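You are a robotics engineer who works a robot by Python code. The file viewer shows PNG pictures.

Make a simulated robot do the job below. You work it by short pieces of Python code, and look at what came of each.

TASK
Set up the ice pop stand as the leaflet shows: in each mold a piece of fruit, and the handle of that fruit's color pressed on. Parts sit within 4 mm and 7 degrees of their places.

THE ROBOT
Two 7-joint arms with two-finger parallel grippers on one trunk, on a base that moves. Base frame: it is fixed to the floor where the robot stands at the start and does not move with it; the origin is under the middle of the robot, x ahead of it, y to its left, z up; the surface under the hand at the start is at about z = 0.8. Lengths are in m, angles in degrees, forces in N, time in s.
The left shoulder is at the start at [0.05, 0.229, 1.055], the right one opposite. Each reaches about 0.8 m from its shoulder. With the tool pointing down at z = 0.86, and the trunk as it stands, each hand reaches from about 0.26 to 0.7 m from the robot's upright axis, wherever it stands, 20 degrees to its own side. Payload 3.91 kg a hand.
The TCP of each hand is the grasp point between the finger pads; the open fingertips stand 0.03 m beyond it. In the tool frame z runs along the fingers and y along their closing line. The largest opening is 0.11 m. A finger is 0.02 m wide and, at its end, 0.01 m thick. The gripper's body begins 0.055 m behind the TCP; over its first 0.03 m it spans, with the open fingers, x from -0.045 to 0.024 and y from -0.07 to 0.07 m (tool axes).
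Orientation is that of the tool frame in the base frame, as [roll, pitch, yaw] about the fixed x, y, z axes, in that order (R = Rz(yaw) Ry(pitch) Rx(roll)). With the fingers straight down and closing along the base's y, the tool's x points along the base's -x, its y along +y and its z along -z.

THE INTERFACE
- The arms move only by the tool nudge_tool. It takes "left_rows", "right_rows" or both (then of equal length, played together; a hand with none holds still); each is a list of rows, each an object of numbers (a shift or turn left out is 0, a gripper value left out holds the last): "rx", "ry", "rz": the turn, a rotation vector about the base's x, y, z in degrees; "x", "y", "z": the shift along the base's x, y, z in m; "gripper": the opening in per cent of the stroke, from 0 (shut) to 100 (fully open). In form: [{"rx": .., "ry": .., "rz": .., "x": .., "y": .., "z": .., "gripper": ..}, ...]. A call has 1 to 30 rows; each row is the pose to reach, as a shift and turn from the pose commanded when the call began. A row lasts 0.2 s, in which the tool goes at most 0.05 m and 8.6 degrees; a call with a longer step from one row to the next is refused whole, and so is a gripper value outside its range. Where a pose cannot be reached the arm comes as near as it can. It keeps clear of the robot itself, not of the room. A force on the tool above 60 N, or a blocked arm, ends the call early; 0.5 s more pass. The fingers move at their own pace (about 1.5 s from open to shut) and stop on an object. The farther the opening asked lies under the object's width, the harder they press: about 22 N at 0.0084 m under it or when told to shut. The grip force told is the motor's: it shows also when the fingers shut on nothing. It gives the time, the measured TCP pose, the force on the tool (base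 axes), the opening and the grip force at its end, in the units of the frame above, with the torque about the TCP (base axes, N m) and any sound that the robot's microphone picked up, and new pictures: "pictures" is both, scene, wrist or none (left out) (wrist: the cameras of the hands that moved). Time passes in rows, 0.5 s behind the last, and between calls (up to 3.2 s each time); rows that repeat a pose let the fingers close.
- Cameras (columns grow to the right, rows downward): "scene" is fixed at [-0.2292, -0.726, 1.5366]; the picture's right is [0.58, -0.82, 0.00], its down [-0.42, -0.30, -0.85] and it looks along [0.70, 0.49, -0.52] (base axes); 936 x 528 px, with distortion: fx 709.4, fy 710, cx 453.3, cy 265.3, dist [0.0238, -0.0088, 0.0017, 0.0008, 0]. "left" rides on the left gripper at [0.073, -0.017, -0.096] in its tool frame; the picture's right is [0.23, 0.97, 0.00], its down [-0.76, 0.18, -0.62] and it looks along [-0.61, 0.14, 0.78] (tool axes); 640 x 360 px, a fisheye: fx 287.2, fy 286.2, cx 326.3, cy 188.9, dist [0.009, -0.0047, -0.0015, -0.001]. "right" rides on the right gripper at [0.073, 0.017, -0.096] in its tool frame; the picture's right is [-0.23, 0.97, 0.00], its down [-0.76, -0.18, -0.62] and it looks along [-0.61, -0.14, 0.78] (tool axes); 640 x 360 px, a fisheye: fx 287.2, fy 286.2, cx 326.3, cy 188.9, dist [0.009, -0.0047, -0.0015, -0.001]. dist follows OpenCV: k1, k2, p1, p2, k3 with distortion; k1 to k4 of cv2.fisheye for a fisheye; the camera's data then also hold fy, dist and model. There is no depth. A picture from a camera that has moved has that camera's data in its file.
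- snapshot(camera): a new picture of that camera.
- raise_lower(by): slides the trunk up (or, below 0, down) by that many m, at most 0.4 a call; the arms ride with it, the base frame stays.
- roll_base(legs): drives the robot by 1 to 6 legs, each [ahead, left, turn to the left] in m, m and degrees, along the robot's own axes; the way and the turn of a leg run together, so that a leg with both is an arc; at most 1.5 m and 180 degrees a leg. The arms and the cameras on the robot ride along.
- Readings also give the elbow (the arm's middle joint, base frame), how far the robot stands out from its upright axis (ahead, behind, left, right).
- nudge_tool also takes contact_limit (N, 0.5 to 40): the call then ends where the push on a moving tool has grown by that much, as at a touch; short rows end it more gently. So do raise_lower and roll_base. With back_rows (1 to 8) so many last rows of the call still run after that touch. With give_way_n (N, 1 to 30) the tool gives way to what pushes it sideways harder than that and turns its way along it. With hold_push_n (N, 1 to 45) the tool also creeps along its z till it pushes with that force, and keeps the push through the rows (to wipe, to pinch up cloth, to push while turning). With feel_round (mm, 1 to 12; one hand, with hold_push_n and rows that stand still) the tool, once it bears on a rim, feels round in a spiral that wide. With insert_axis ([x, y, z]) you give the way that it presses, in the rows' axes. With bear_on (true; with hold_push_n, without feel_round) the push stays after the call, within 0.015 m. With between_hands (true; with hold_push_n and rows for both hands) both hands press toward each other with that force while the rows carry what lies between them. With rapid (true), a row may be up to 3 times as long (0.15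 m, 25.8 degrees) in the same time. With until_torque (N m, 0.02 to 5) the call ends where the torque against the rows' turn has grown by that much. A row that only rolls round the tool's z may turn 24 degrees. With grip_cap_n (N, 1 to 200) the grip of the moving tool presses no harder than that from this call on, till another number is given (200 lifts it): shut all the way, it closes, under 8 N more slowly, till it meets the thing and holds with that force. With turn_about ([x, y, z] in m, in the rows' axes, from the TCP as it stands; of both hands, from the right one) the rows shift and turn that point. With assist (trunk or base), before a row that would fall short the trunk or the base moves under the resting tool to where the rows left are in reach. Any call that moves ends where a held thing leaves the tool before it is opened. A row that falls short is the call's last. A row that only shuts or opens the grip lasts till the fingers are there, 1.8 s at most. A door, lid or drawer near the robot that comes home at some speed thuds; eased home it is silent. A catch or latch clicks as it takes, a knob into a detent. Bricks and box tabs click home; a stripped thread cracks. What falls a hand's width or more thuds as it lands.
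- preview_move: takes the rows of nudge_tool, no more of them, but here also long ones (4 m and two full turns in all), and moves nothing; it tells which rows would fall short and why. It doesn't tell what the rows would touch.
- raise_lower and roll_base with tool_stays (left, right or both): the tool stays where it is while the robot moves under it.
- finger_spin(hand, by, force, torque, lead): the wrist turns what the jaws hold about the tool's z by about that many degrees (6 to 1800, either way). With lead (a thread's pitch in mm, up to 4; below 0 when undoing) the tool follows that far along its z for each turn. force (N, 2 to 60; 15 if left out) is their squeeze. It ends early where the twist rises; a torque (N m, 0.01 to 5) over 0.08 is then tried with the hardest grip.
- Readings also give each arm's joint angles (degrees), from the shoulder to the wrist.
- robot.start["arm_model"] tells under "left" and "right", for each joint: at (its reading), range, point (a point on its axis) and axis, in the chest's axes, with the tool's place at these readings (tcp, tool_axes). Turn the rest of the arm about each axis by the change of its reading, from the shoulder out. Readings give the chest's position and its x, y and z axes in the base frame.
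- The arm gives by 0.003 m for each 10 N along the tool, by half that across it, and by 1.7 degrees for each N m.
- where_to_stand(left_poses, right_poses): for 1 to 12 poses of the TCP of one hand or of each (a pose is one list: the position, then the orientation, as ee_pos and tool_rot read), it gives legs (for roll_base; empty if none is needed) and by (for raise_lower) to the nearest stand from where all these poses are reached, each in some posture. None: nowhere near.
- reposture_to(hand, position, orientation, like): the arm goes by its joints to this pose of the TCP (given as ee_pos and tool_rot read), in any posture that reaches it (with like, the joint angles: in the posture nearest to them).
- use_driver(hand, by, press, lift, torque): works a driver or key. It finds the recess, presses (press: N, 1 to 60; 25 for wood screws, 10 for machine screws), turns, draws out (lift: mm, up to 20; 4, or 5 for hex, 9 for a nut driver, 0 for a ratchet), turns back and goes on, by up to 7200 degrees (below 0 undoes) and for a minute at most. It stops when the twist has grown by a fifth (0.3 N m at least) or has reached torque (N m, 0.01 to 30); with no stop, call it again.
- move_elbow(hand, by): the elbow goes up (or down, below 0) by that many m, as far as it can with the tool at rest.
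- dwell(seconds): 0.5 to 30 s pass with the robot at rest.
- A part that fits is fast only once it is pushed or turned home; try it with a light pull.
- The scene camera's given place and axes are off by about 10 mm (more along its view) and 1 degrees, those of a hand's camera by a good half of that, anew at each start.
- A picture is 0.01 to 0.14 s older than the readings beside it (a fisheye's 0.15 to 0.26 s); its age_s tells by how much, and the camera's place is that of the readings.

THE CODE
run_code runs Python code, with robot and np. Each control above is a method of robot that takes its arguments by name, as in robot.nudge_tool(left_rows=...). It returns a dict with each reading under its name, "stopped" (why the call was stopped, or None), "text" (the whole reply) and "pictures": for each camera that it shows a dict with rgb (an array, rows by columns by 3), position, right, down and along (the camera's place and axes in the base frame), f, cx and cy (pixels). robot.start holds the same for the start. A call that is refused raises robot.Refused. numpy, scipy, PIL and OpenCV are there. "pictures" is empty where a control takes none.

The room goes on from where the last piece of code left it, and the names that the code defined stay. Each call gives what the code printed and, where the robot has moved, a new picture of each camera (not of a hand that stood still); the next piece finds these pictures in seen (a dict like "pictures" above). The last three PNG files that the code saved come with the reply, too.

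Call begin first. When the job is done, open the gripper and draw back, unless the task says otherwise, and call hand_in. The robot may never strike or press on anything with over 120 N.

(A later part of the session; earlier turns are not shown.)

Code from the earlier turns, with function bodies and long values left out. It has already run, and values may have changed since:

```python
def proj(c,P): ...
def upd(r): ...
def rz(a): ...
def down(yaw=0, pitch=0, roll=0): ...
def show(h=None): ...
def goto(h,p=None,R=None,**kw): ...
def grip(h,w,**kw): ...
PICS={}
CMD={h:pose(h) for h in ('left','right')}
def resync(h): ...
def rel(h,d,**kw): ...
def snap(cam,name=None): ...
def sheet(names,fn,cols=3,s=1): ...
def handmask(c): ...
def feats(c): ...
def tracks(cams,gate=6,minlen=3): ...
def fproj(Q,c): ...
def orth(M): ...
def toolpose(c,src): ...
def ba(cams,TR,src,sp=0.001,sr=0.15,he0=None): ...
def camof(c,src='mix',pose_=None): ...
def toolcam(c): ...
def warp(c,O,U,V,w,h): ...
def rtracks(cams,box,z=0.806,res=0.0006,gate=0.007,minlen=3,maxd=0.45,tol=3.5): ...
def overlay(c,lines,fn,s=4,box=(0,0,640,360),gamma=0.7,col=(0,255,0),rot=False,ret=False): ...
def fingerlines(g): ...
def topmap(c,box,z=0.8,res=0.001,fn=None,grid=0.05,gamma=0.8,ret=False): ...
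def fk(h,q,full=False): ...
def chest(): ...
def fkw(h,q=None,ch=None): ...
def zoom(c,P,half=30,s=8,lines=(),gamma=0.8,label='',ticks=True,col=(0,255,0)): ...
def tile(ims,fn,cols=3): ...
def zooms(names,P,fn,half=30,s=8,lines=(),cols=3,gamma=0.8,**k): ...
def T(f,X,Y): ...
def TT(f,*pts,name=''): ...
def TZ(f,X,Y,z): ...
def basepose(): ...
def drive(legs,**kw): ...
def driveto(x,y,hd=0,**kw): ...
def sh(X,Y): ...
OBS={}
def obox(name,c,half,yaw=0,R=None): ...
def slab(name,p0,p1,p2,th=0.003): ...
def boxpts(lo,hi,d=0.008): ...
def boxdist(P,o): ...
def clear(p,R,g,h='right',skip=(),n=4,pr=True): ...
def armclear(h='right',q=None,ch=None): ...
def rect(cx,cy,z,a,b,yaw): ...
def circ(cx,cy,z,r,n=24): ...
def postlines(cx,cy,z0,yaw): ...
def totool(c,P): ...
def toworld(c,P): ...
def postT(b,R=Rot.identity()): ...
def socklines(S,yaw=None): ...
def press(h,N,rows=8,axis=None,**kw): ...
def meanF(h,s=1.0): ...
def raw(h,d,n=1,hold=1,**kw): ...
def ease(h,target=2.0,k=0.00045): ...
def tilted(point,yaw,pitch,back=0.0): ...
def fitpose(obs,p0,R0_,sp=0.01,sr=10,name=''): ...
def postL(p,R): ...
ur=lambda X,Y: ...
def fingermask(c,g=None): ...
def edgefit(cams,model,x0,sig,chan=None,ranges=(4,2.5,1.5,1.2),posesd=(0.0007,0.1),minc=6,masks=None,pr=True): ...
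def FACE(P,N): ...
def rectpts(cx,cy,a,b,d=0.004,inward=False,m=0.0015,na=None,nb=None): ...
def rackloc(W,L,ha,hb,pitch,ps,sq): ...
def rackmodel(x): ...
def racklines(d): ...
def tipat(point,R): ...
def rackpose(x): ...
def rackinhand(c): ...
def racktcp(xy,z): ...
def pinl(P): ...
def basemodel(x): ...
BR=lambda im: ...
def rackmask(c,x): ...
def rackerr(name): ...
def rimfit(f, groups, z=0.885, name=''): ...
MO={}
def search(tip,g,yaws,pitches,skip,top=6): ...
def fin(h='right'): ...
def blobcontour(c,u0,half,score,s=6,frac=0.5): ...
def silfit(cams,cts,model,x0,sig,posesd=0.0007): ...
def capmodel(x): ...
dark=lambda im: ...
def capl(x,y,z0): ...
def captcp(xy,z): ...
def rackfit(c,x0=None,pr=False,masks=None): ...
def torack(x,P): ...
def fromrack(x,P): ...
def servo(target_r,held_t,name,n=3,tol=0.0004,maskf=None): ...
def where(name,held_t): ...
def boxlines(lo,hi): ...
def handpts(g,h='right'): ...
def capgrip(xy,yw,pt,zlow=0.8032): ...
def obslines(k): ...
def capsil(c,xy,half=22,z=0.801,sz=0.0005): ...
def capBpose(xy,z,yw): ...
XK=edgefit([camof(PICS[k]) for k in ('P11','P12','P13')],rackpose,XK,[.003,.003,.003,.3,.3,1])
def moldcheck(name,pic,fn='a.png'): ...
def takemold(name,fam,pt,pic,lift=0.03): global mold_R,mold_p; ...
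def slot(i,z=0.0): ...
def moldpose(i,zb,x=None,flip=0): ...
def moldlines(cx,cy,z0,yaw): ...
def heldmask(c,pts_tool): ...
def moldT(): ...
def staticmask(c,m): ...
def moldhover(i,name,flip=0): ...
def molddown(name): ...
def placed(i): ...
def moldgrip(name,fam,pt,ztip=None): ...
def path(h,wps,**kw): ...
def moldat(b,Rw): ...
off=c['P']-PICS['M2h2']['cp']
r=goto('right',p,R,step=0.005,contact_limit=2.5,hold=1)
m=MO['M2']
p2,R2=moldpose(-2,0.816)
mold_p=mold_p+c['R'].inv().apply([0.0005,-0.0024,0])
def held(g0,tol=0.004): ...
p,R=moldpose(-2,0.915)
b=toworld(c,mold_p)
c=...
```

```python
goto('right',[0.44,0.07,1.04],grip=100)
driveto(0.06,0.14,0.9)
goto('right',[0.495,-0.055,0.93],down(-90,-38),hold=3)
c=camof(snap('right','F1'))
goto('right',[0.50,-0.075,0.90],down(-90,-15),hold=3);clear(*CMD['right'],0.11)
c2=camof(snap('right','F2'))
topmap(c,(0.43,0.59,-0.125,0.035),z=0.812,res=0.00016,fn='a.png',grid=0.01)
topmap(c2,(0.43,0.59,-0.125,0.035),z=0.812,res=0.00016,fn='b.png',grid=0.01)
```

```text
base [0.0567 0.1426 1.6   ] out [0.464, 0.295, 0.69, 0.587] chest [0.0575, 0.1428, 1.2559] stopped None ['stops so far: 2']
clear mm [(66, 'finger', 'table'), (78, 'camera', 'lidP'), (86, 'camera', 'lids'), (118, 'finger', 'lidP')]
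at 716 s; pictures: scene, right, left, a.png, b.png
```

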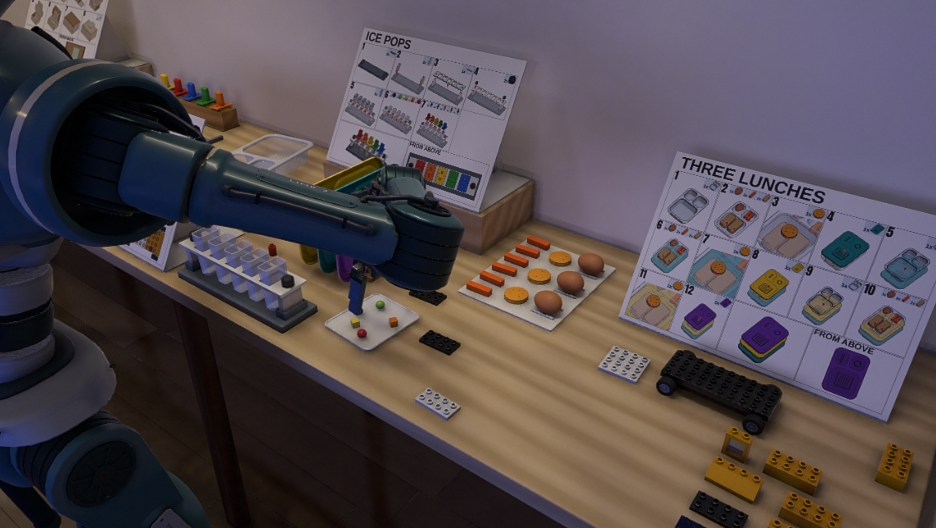

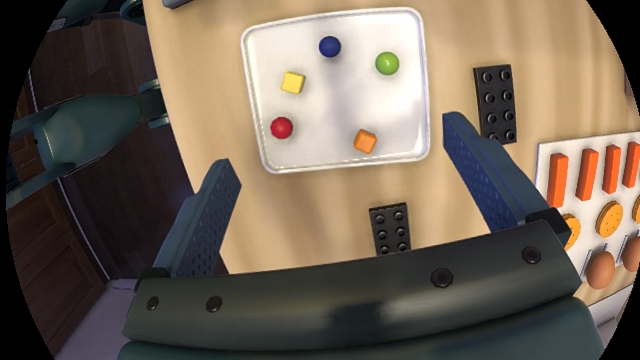

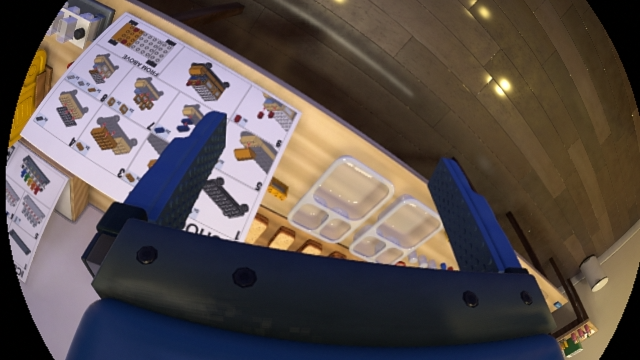

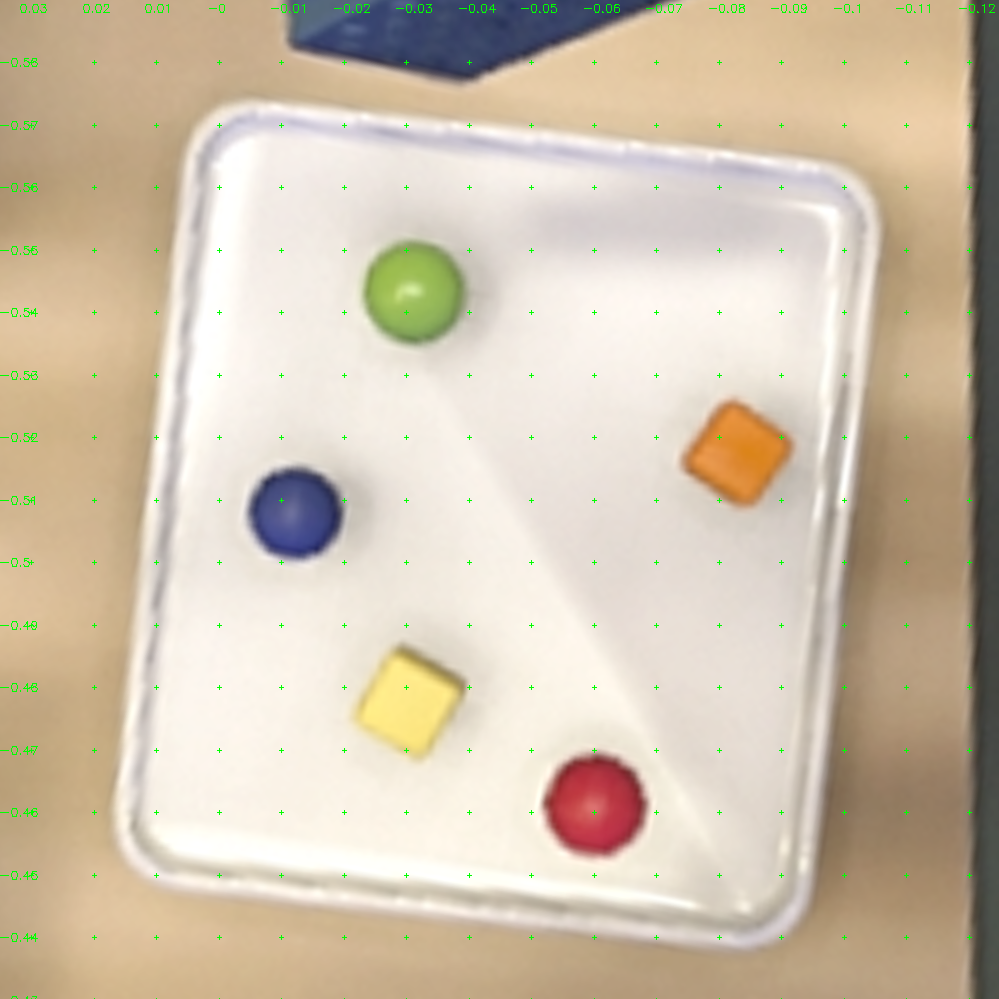

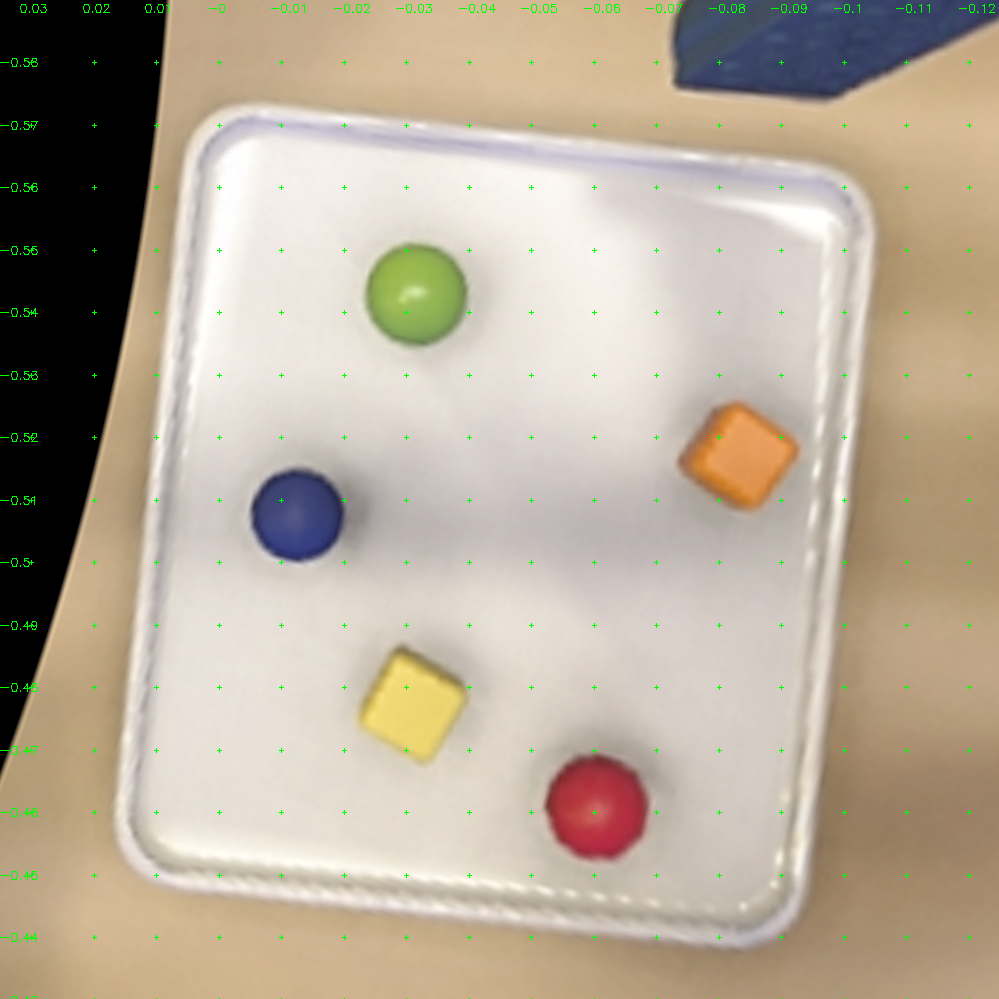

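```python
goto('right',[0.50,-0.13,0.87],down(-90,-55));clear(*CMD['right'],0.11)
p,R=tipat([0.50,-0.115,0.845],down(-90,-68)),down(-90,-68);clear(p,R,0.11)
goto('right',p,R,hold=3);armclear()
c3=camof(snap('right','F3'))
FR={'green':[0.5431,-0.0314,0.812,0.0081],'blue':[0.5078,-0.0125,0.812,0.0075],'red':[0.461,-0.0604,0.812,0.0081],'yellow':[0.4774,-0.0309,0.811,0.0067],'orange':[0.5172,-0.0832,0.811,0.0067]}
def sat(im): return (im.max(2)-im.min(2))/(im.max(2)+20)
k=np.arange(400);ph=np.arccos(1-2*(k+0.5)/400);th=np.pi*(1+5**0.5)*k;SPH=np.c_[np.sin(ph)*np.cos(th),np.sin(ph)*np.sin(th),np.cos(ph)]
def sphm(x): return SPH*x[3]+x[:3]
CC=np.array([[a,b,d] for a in(-1,1) for b in(-1,1) for d in(-1,1)],float)
def cubem(x): return rz(x[4]).apply((CC[:,None]*(x[3]-0.001)+SPH[None,::8]*0.001).reshape(-1,3))+x[:3]
FR['yellow'].append(-30);FR['orange'].append(-39)
cams=[camof(PICS[n]) for n in ('F1','F2','F3')]
def fruitfit(n,cams,sz=None):
    x=np.array(FR[n],float);cts=[]
    for c in cams:
        u=proj(c,x[:3]);h=int(287*0.0125/np.linalg.norm(c['position']-x[:3]))+4;cts.append(blobcontour(c,u,h,sat))
    sig=[0.003,0.003,0.004 if sz is None else sz,0.001 if sz is None else 0.0003]+([8] if len(x)==5 else [])
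    return silfit(cams,cts,cubem if len(x)==5 else sphm,x,sig)
for n in FR: print(n,end=' ');FR[n]=fruitfit(n,cams)
topmap(c3,(0.43,0.59,-0.125,0.035),z=0.812,res=0.00016,fn='a.png',grid=0.01)
```

```text
clear mm [(43, 'finger', 'table'), (64, 'housing', 'table'), (98, 'wrist', 'table'), (133, 'finger', 'eggs')]
clear mm [(34, 'finger', 'table'), (34, 'housing', 'table'), (60, 'wrist', 'table'), (120, 'finger', 'eggs')]
arm clear right [(69, 'fore', 'table'), (136, 'fore', 'wplate'), (141, 'fore', 'eggs')]
green sil [ 0.5433 -0.0313  0.8119  0.008 ] med px 0.13
blue sil [ 0.5078 -0.0123  0.8112  0.0071] med px 0.15
red sil [ 0.4611 -0.0602  0.8116  0.008 ] med px 0.14
yellow sil [  0.4776  -0.0306   0.8107   0.0064 -30.3884] med px 0.14
orange sil [  0.5174  -0.0831   0.8108   0.0062 -36.0477] med px 0.15
at 719 s; pictures: scene, right, a.png
```

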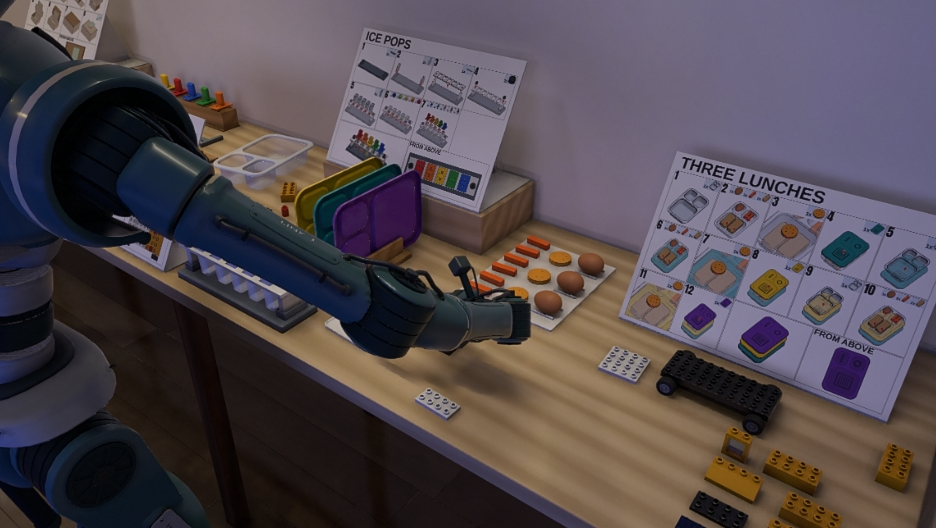

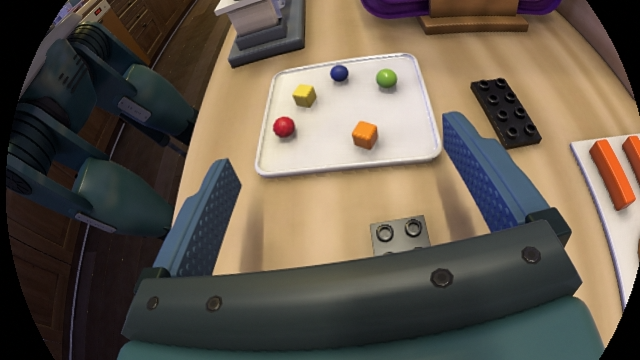

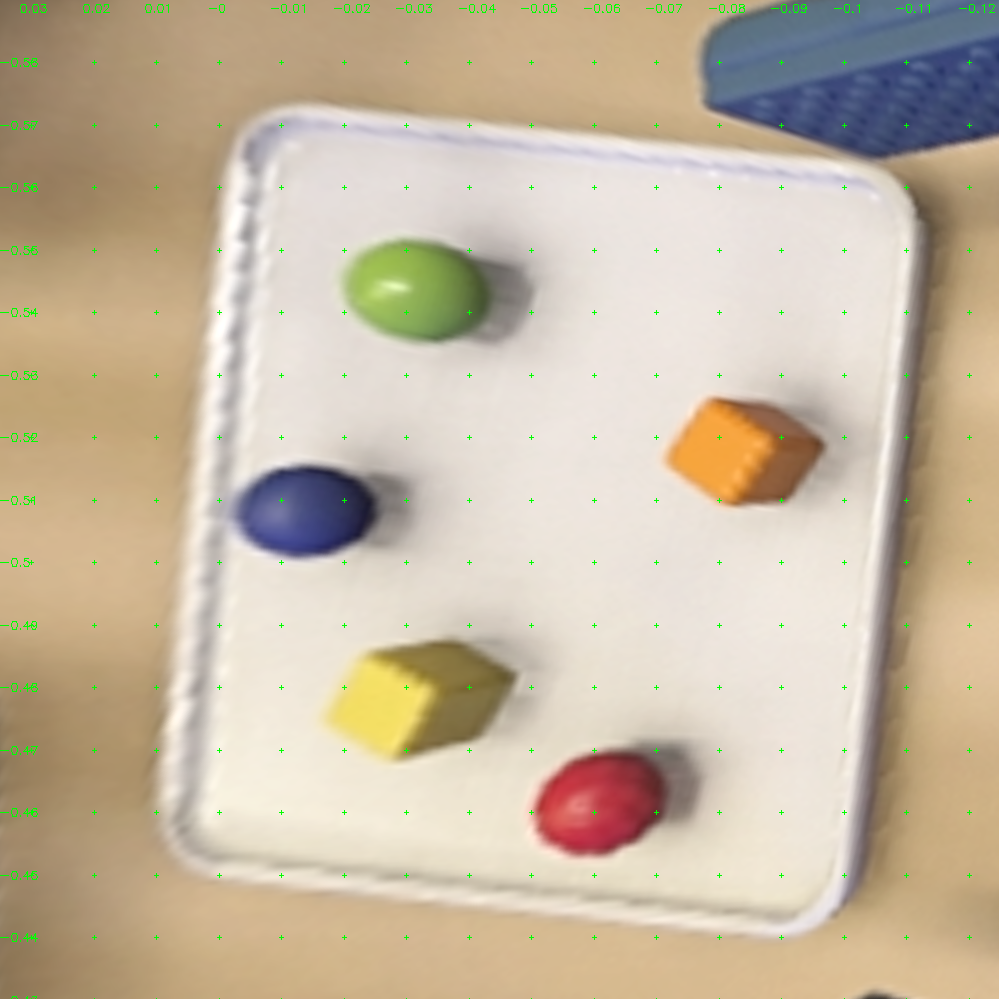

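```python
TC=np.array([0.5058,-0.045]);TY=-5.7
for nm,d,hf in (('trF',(0.0615,0),(0.003,0.056)),('trN',(-0.0615,0),(0.003,0.056)),('trL',(0,0.0535),(0.064,0.003)),('trR',(0,-0.0535),(0.064,0.003))):
    obox(nm,np.r_[TC,0.804]+rz(TY).apply([*d,0]),(*hf,0.003),TY)
for n,x in FR.items(): obox('f'+n,x[:3],[x[3]]*3,x[4] if len(x)==5 else 0)
def fruitgrip(n,yaw,pt=0,zt=0.806):
    x=FR[n];R=down(yaw,pt);zt=zt+0.01*np.sin(np.radians(abs(pt)))
    return tipat(np.r_[x[:2],zt],R)-R.apply([0,0.0005,0]),R
for n,x in FR.items():
    yaws=range(-180,31,15) if len(x)==4 else [x[4]+a for a in (-180,-90,0,90)]
    res=[]
    for yw in yaws:
        p,R=fruitgrip(n,yw);res.append((round(yw),clear(p,R,2*x[3]+0.009,skip=('table','f'+n),pr=False)))
    print(n,res)
for i in (2,1,0,-1,-2):
    for yw in (-92,-272):
        R=down(yw,0);print(i,yw,end=' ');clear(tipat(np.r_[fromrack(XK,slot(i))[:2],0.9025],R),R,0.024,skip=['m%d'%i])
```

```text
green [(-180, (8, 'finger', 'trL')), (-165, (5, 'finger', 'trF')), (-150, (1, 'finger', 'trF')), (-135, (-1, 'finger', 'trF')), (-120, (-1, 'finger', 'trF')), (-105, (-3, 'camera', 'lidP')), (-90, (-6, 'camera', 'lidP')), (-75, (-6, 'camera', 'lidP')), (-60, (-1, 'finger', 'trF')), (-45, (0, 'finger', 'trF')), (-30, (4, 'finger', 'trF')), (-15, (9, 'finger', 'trF')), (0, (9, 'finger', 'trL')), (15, (5, 'finger', 'trF')), (30, (0, 'finger', 'trF'))]
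blue [(-180, (-1, 'finger', 'trL')), (-165, (-1, 'finger', 'trL')), (-150, (-1, 'finger', 'trL')), (-135, (-1, 'finger', 'trL')), (-120, (-5, 'camera', 'lidP')), (-105, (-5, 'camera', 'lidP')), (-90, (3, 'camera', 'lidP')), (-75, (1, 'finger', 'trL')), (-60, (-1, 'finger', 'trL')), (-45, (-1, 'finger', 'trL')), (-30, (-1, 'finger', 'trL')), (-15, (-1, 'finger', 'trL')), (0, (-1, 'finger', 'trL')), (15, (-1, 'finger', 'trL')), (30, (-1, 'finger', 'trL'))]
red [(-180, (2, 'finger', 'fyellow')), (-165, (-1, 'finger', 'trN')), (-150, (-1, 'finger', 'trN')), (-135, (-1, 'finger', 'trN')), (-120, (-1, 'finger', 'trN')), (-105, (-1, 'finger', 'trN')), (-90, (-1, 'finger', 'trN')), (-75, (-1, 'finger', 'trN')), (-60, (-1, 'finger', 'trN')), (-45, (-1, 'finger', 'trN')), (-30, (-1, 'finger', 'trN')), (-15, (2, 'finger', 'trN')), (0, (3, 'finger', 'fyellow')), (15, (-1, 'finger', 'trN')), (30, (-1, 'finger', 'trN'))]
yellow [(-210, (2, 'finger', 'fred')), (-120, (4, 'finger', 'trN')), (-30, (1, 'finger', 'fred')), (60, (5, 'finger', 'trN'))]
orange [(-216, (-1, 'finger', 'trR')), (-126, (-1, 'finger', 'trR')), (-36, (-1, 'finger', 'trR')), (54, (-1, 'finger', 'trR'))]
2 -92 clear mm [(22, 'finger', 'm1'), (22, 'finger', 'postL'), (30, 'camera', 'bus'), (31, 'finger', 'rack')]
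2 -272 clear mm [(22, 'finger', 'm1'), (22, 'finger', 'postL'), (31, 'finger', 'rack'), (47, 'housing', 'bus')]
1 -92 clear mm [(22, 'finger', 'm0'), (22, 'finger', 'm2'), (31, 'finger', 'rack'), (41, 'camera', 'bus')]
1 -272 clear mm [(22, 'finger', 'm0'), (22, 'finger', 'm2'), (31, 'finger', 'rack'), (63, 'finger', 'postL')]
0 -92 clear mm [(22, 'finger', 'm-1'), (22, 'finger', 'm1'), (31, 'finger', 'rack'), (60, 'housing', 'lidY')]
0 -272 clear mm [(22, 'finger', 'm-1'), (22, 'finger', 'm1'), (31, 'finger', 'rack'), (60, 'housing', 'lidY')]
-1 -92 clear mm [(22, 'finger', 'm-2'), (22, 'finger', 'm0'), (31, 'finger', 'rack'), (59, 'housing', 'lidY')]
-1 -272 clear mm [(22, 'finger', 'm-2'), (22, 'finger', 'm0'), (31, 'finger', 'rack'), (59, 'housing', 'lidY')]
-2 -92 clear mm [(22, 'finger', 'm-1'), (22, 'finger', 'postR'), (31, 'finger', 'rack'), (58, 'housing', 'lids')]
-2 -272 clear mm [(22, 'finger', 'm-1'), (22, 'finger', 'postR'), (31, 'finger', 'rack'), (58, 'housing', 'lids')]
at 719 s; pictures: none, as the robot has not moved
```

```python
def fruithover(n,yaw,pt=0,zt=0.806):
    p,R=fruitgrip(n,yaw,pt,zt);g=2*FR[n][3]+0.010
    goto('right',p+[0,0,0.09],R,grip=g/0.11*100,step=0.025)
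    goto('right',p+[0,0,0.025],R,step=0.015,hold=4);armclear()
    c=camof(snap('right',n+'h'));x=fruitfit(n,[c],sz=0.0005);FR[n][:2]=x[:2]
    tip=toworld(c,[0,0.0005,0.03]);print('tip - fruit',((tip-x[:3])*1000).round(1))
    return c
def fruittake(n,yaw,pt=0,zt=0.806,F=5):
    global fruit_p
    c=camof(PICS[n+'h']);p,R=fruitgrip(n,yaw,pt,zt)
    d=p-c['P'];print('move',(d*1000).round(1))
    rel('right',(d[0],d[1],d[2]+0.018),step=0.005)
    r=rel('right',(0,0,-0.018),step=0.004,contact_limit=2.5,hold=1)
    snap('right',n+'d')
    if r['stopped']: raise RuntimeError('touched')
    grip('right',0.0,grip_cap_n=F);upd(robot.dwell(seconds=0.5))
    c=camof(snap('right',n+'g'));fruit_p=totool(c,FR[n][:3]);fruit_p[1]=0.0005
    rel('right',(0,0,0.02),step=0.005,hold=2);show('right');snap('right',n+'l');OBS.pop('f'+n,None)
    zooms([n+'h',n+'d',n+'g',n+'l'],(335,145),'a.png',half=(65,55),s=4,cols=2)
goto('right',[0.49,-0.10,0.95],down(-100,-40),step=0.02)
fruithover('yellow',-120.4)
fruittake('yellow',-120.4)
```

```text
arm clear right [(83, 'fore', 'lidP'), (90, 'fore', 'lids'), (137, 'fore', 'postR')]
sil [  0.4773  -0.0309   0.8107   0.0064 -29.5619] med px 0.16
tip - fruit [-0.4  0.9 19.6]
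move [  0.5  -0.9 -24.3]
right pos [ 0.4781 -0.0329  0.8366] rot [179.8, 0.0, 59.3] F [0.5, -0.1, 0.3] T [-0.01, 0.03, 0.02] gap 0.0132 gf 5.9 q [56.5, 41.7, -88.0, 97.2, -118.3, 73.5, 1.2] el [0.3215, -0.2704, 1.1213]
  t 728.8 stopped: None ["right joints allow a turn about the tool's z of: [210.0, -180.0]", 'stops so far: 2']
right pos [ 0.4772 -0.0327  0.8575] rot [179.8, 0.0, 59.3] F [0.0, 0.1, 0.4] T [0.0, 0.01, -0.01] gap 0.0132 gf 6.0 q [58.2, 43.0, -87.1, 100.1, -116.9, 76.0, 2.0] el [0.324, -0.2761, 1.129]
  t 730.8 stopped: None ["right joints allow a turn about the tool's z of: [210.0, -180.0]", 'stops so far: 2']
at 731 s; pictures: scene, right, a.png
```

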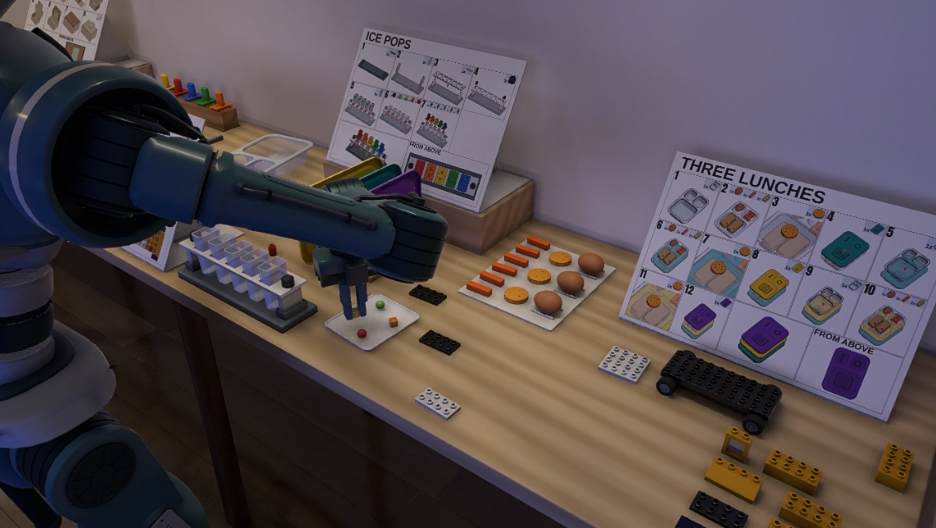

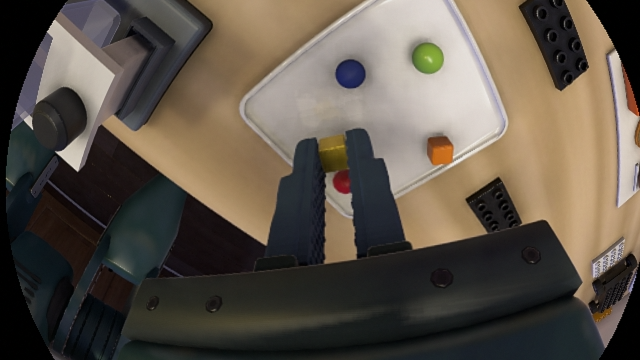

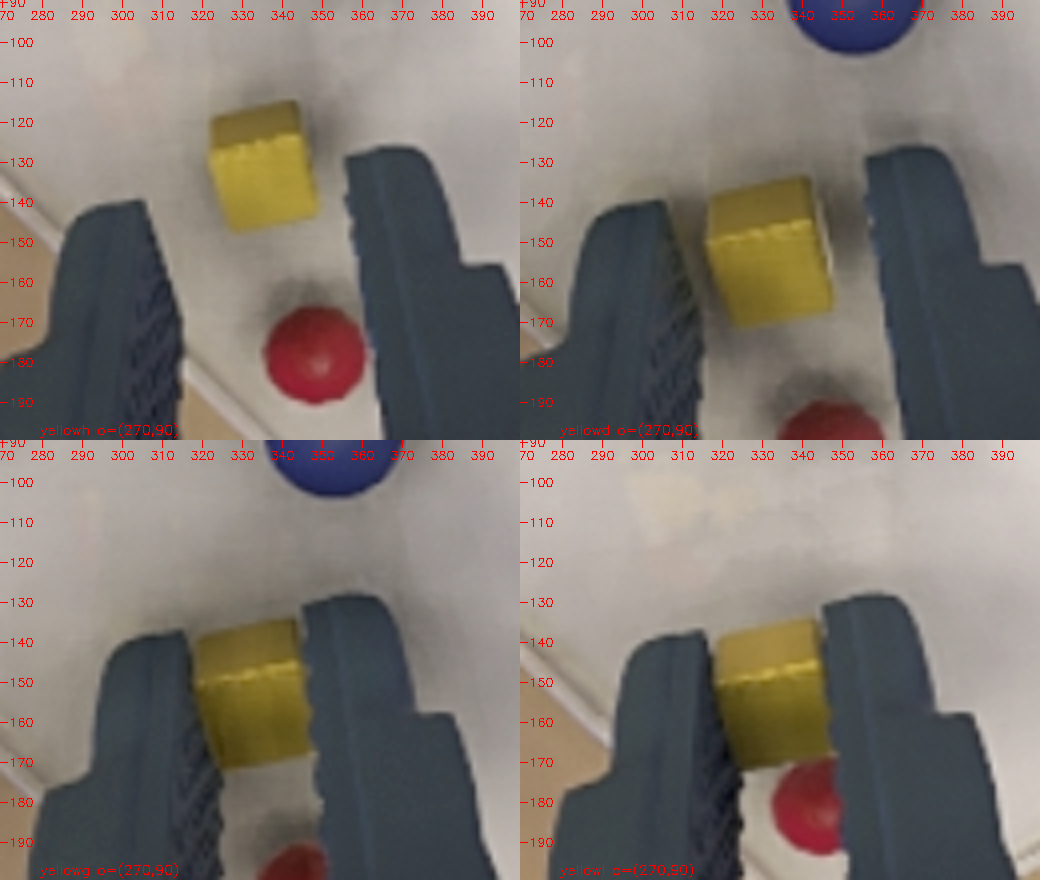

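```python
print(fruit_p);clear(*CMD['right'],0.013,skip=('table','trN','trL','trR','trF','fred','fblue','forange','fgreen'))
def fruitpose(i,ztip,yaw=-92,pt=0):
    R=down(yaw,pt);xy=fromrack(XK,slot(i))[:2];fp=R.apply(fruit_p)
    return np.r_[xy-fp[:2],ztip+0.03*np.cos(np.radians(pt))+0.01*abs(np.sin(np.radians(pt)))],R
def moldview(i,name,fn='a.png'):
    c=camof(snap('right',name));xy=fromrack(XK,slot(i))[:2];f=toworld(c,fruit_p)
    L=[rect(*fromrack(XK,slot(j))[:2],0.9005,0.0455,0.0275,XK[5]) for j in range(-2,3)]+[circ(f[0],f[1],0.9005,0.008,24)]
    print('fruit-slot',((f-np.r_[xy,0.9005])*1000).round(1))
    zooms([name],np.r_[xy,0.9],fn,half=(90,90),s=5,cols=1,lines=L);return c
p,R=fruitpose(0,0.925)
path('right',[([0.465,-0.035,0.89],down(-105,0)),([0.45,-0.02,0.96],R),(p,R)],step=0.015);armclear()
goto('right',*fruitpose(0,0.912),step=0.008,hold=4)
c=moldview(0,'yel_s')
```

```text
[0.0011 0.0005 0.0255]
clear mm [(18, 'camera', 'lidP'), (26, 'camera', 'lids'), (56, 'housing', 'postR'), (62, 'housing', 'rack')]
arm clear right [(151, 'fore', 'lidY'), (152, 'fore', 'lids'), (156, 'fore', 'lidP')]
fruit-slot [ 0.3 -1.1 17.3]
at 737 s; pictures: scene, right, a.png
```

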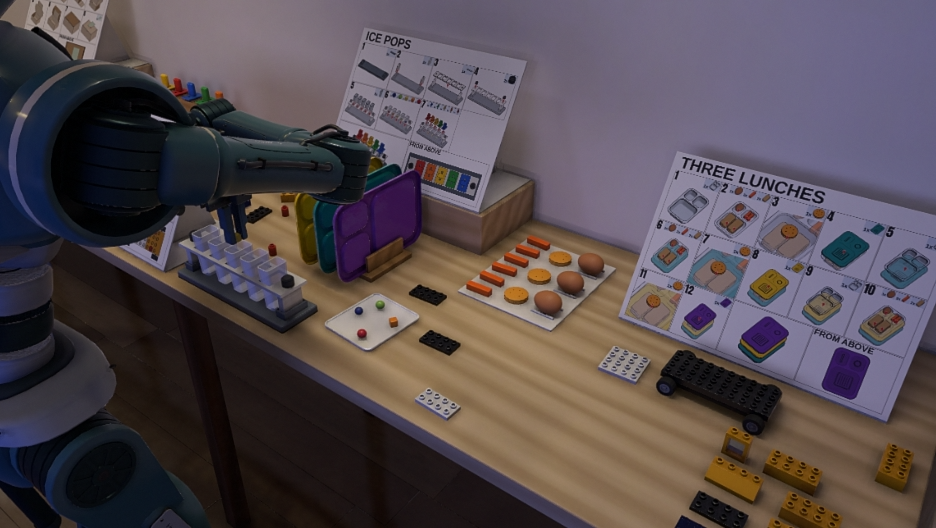

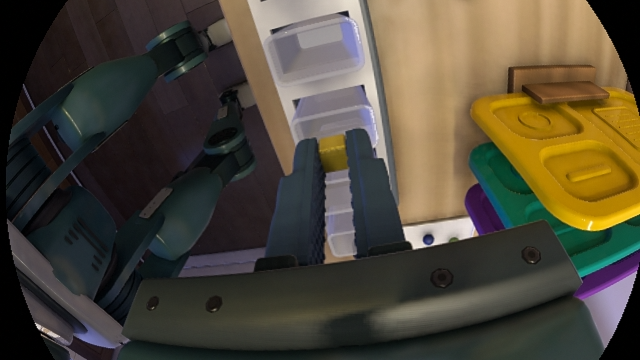

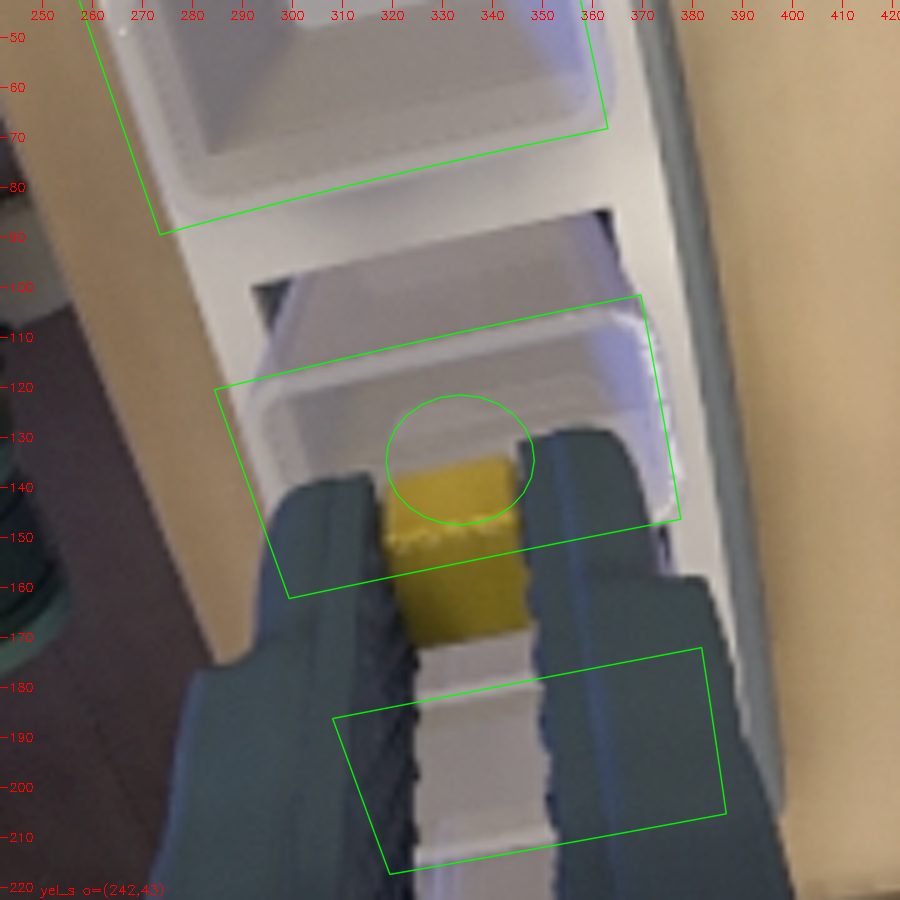

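```python
def fruitdrop(i,d=(0.001,0),dz=-0.0105,name='x'):
    g=camof(snap('right','_t'))['gap']
    r=rel('right',(d[0],d[1],dz),step=0.002,contact_limit=2.5,hold=2)
    if r['stopped']: rel('right',(0,0,0.002))
    grip('right',g+0.009);upd(robot.dwell(seconds=0.8));show('right');snap('right',name+'r')
    rel('right',(0,0,0.02),step=0.01)
    xy=fromrack(XK,slot(i))[:2]
    goto('right',[xy[0]-0.012,xy[1]-0.012,0.965],down(-92,-30),step=0.02,grip=55,hold=3)
    snap('right',name+'v');zooms([name+'r',name+'v'],np.r_[xy,0.87],'a.png',half=(70,80),s=4,cols=2)
fruitdrop(0,name='yel')
```

```text
right pos [0.4424 0.2035 0.932 ] rot [179.8, 0.0, 87.8] F [-0.4, -0.3, -0.3] T [-0.02, 0.01, -0.01] gap 0.022 gf 0.1 q [67.6, 6.6, -89.3, 90.8, -112.5, 88.4, -2.0] el [0.3994, -0.0924, 1.1402]
  t 739.9 stopped: None ["right joints allow a turn about the tool's z of: [200.0, -170.0]", 'heard: thud', 'stops so far: 2']
right pos [0.4425 0.2034 0.9319] rot [179.8, 0.0, 87.8] F [-0.1, 1.1, 0.3] T [-0.01, -0.01, -0.03] gap 0.022 gf 0.2 q [67.6, 6.6, -89.3, 90.8, -112.5, 88.4, -2.0] el [0.3994, -0.0924, 1.1402]
  t 740.7 stopped: None ['stops so far: 2']
at 743 s; pictures: scene, right, a.png
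```

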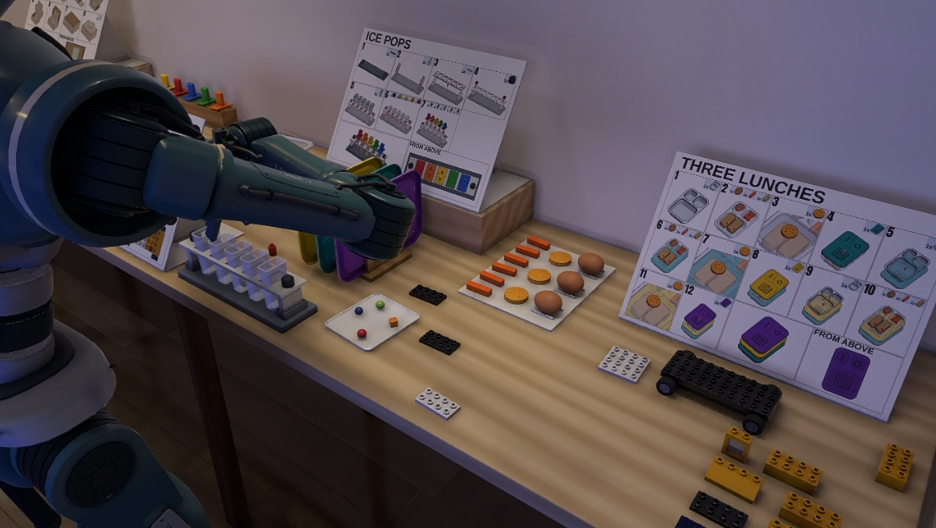

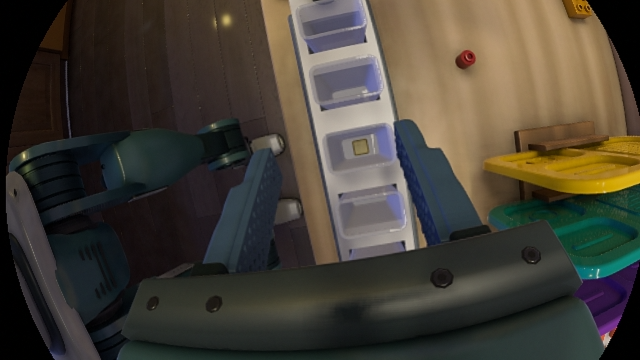

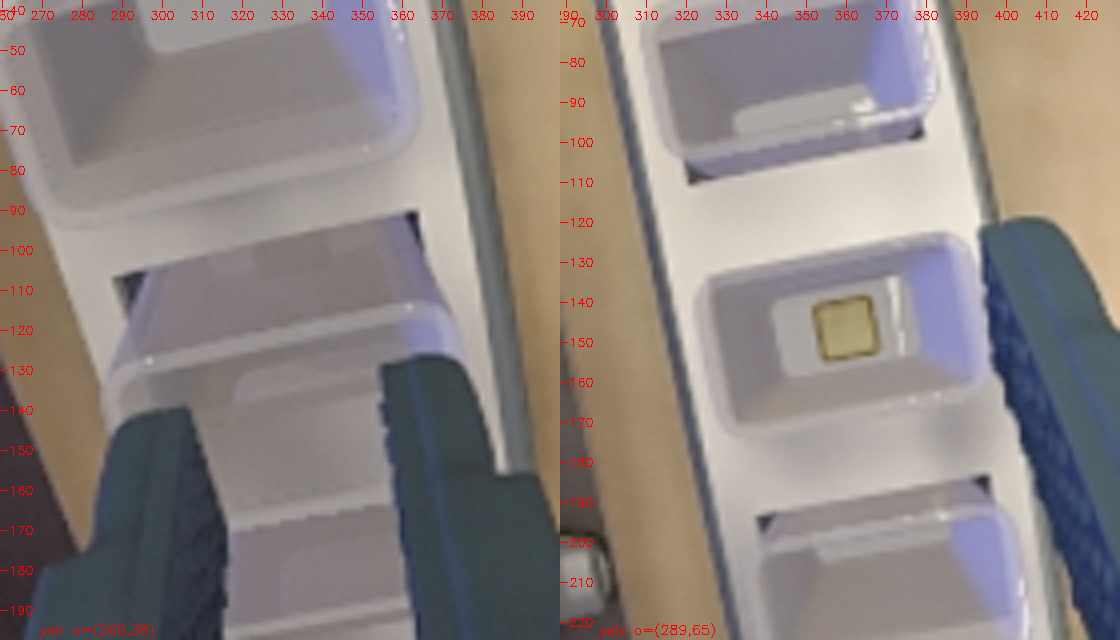

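```python
def totray(): path('right',[([0.44,0.19,0.98],down(-92,-10)),([0.45,-0.03,0.98],down(-92,0))],step=0.03)
totray()
p,R=fruitgrip('orange',-126,0,0.808);clear(p,R,0.0224,skip=('forange','table'))
fruithover('orange',-126,zt=0.808)
fruittake('orange',-126,zt=0.808)
```

```text
clear mm [(1, 'finger', 'trR'), (19, 'finger', 'trF'), (25, 'finger', 'fred'), (36, 'finger', 'fgreen')]
arm clear right [(113, 'fore', 'lidP'), (121, 'fore', 'lids'), (178, 'fore', 'postR')]
sil [  0.516   -0.0832   0.8108   0.0062 -34.4878] med px 0.13
tip - fruit [ 0.7 -0.3 22.5]
move [ -0.7   0.3 -25.3]
right pos [ 0.5166 -0.0835  0.838 ] rot [-179.9, 0.0, 54.0] F [-0.3, -0.2, 0.6] T [0.0, -0.01, 0.0] gap 0.0132 gf 5.6 q [56.6, 44.4, -84.3, 88.9, -113.9, 72.1, -5.5] el [0.3132, -0.282, 1.1297]
  t 753.6 stopped: None ["right joints allow a turn about the tool's z of: [210.0, -170.0]", 'stops so far: 2']
right pos [ 0.5177 -0.0823  0.8574] rot [-179.9, 0.0, 54.0] F [0.0, -0.5, -0.7] T [-0.01, 0.02, -0.04] gap 0.0132 gf 6.3 q [59.0, 45.7, -84.9, 91.4, -112.4, 73.6, -4.6] el [0.3193, -0.2891, 1.1389]
  t 755.4 stopped: None ["right joints allow a turn about the tool's z of: [210.0, -170.0]", 'stops so far: 2']
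at 755 s; pictures: scene, right, a.png
```

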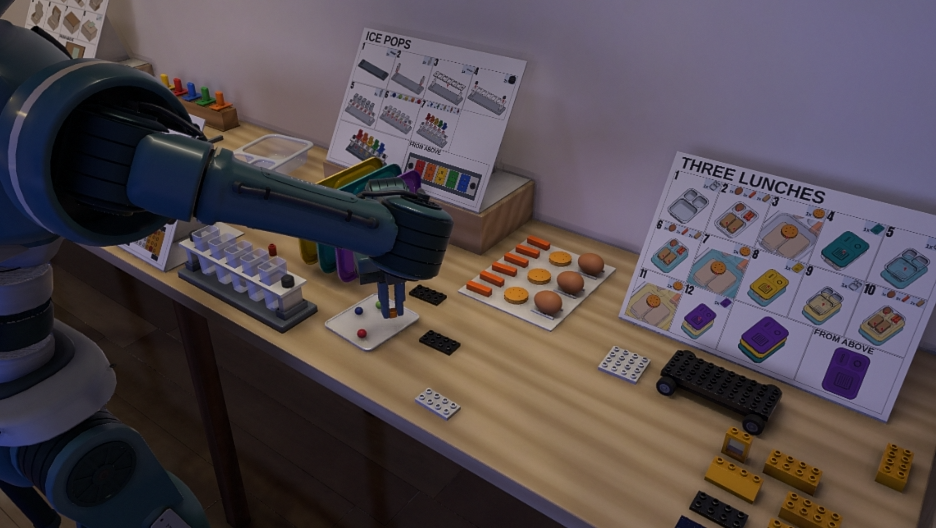

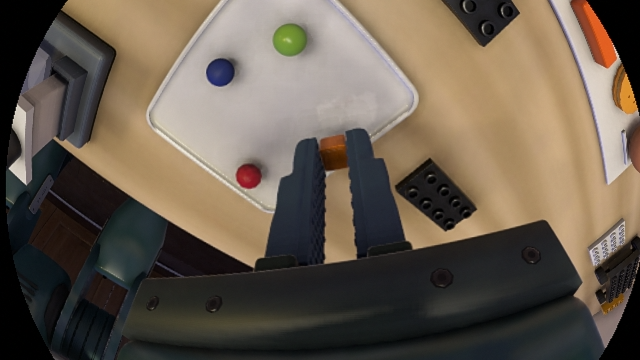

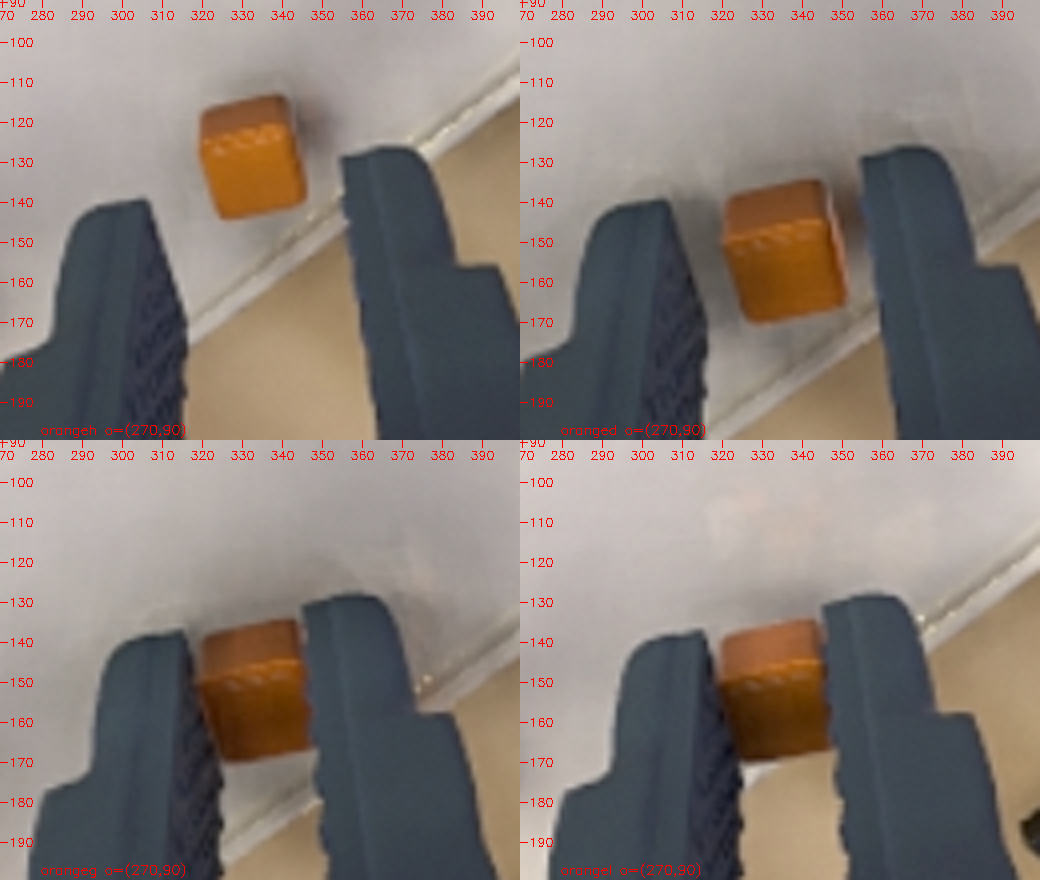

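```python
print(fruit_p)
p,R=fruitpose(1,0.925)
path('right',[([0.48,-0.07,0.89],down(-110,0)),([0.445,0.0,0.96],R)],step=0.015)
driveto(0.05,0.24,0.9)
goto('right',p,R,step=0.015);armclear()
goto('right',*fruitpose(1,0.912),step=0.008,hold=4)
c=moldview(1,'or_s')
```

```text
[-0.0007  0.0005  0.0273]
base [0.0499 0.24   1.    ] out [0.443, 0.295, 0.69, 0.491] chest [0.0519, 0.2404, 1.2568] stopped None ['stops so far: 2']
arm clear right [(120, 'fore', 'bus'), (155, 'fore', 'lidY'), (156, 'fore', 'lids')]
fruit-slot [ 0.1  0.2 13.7]
at 764 s; pictures: scene, right, left, a.png
```

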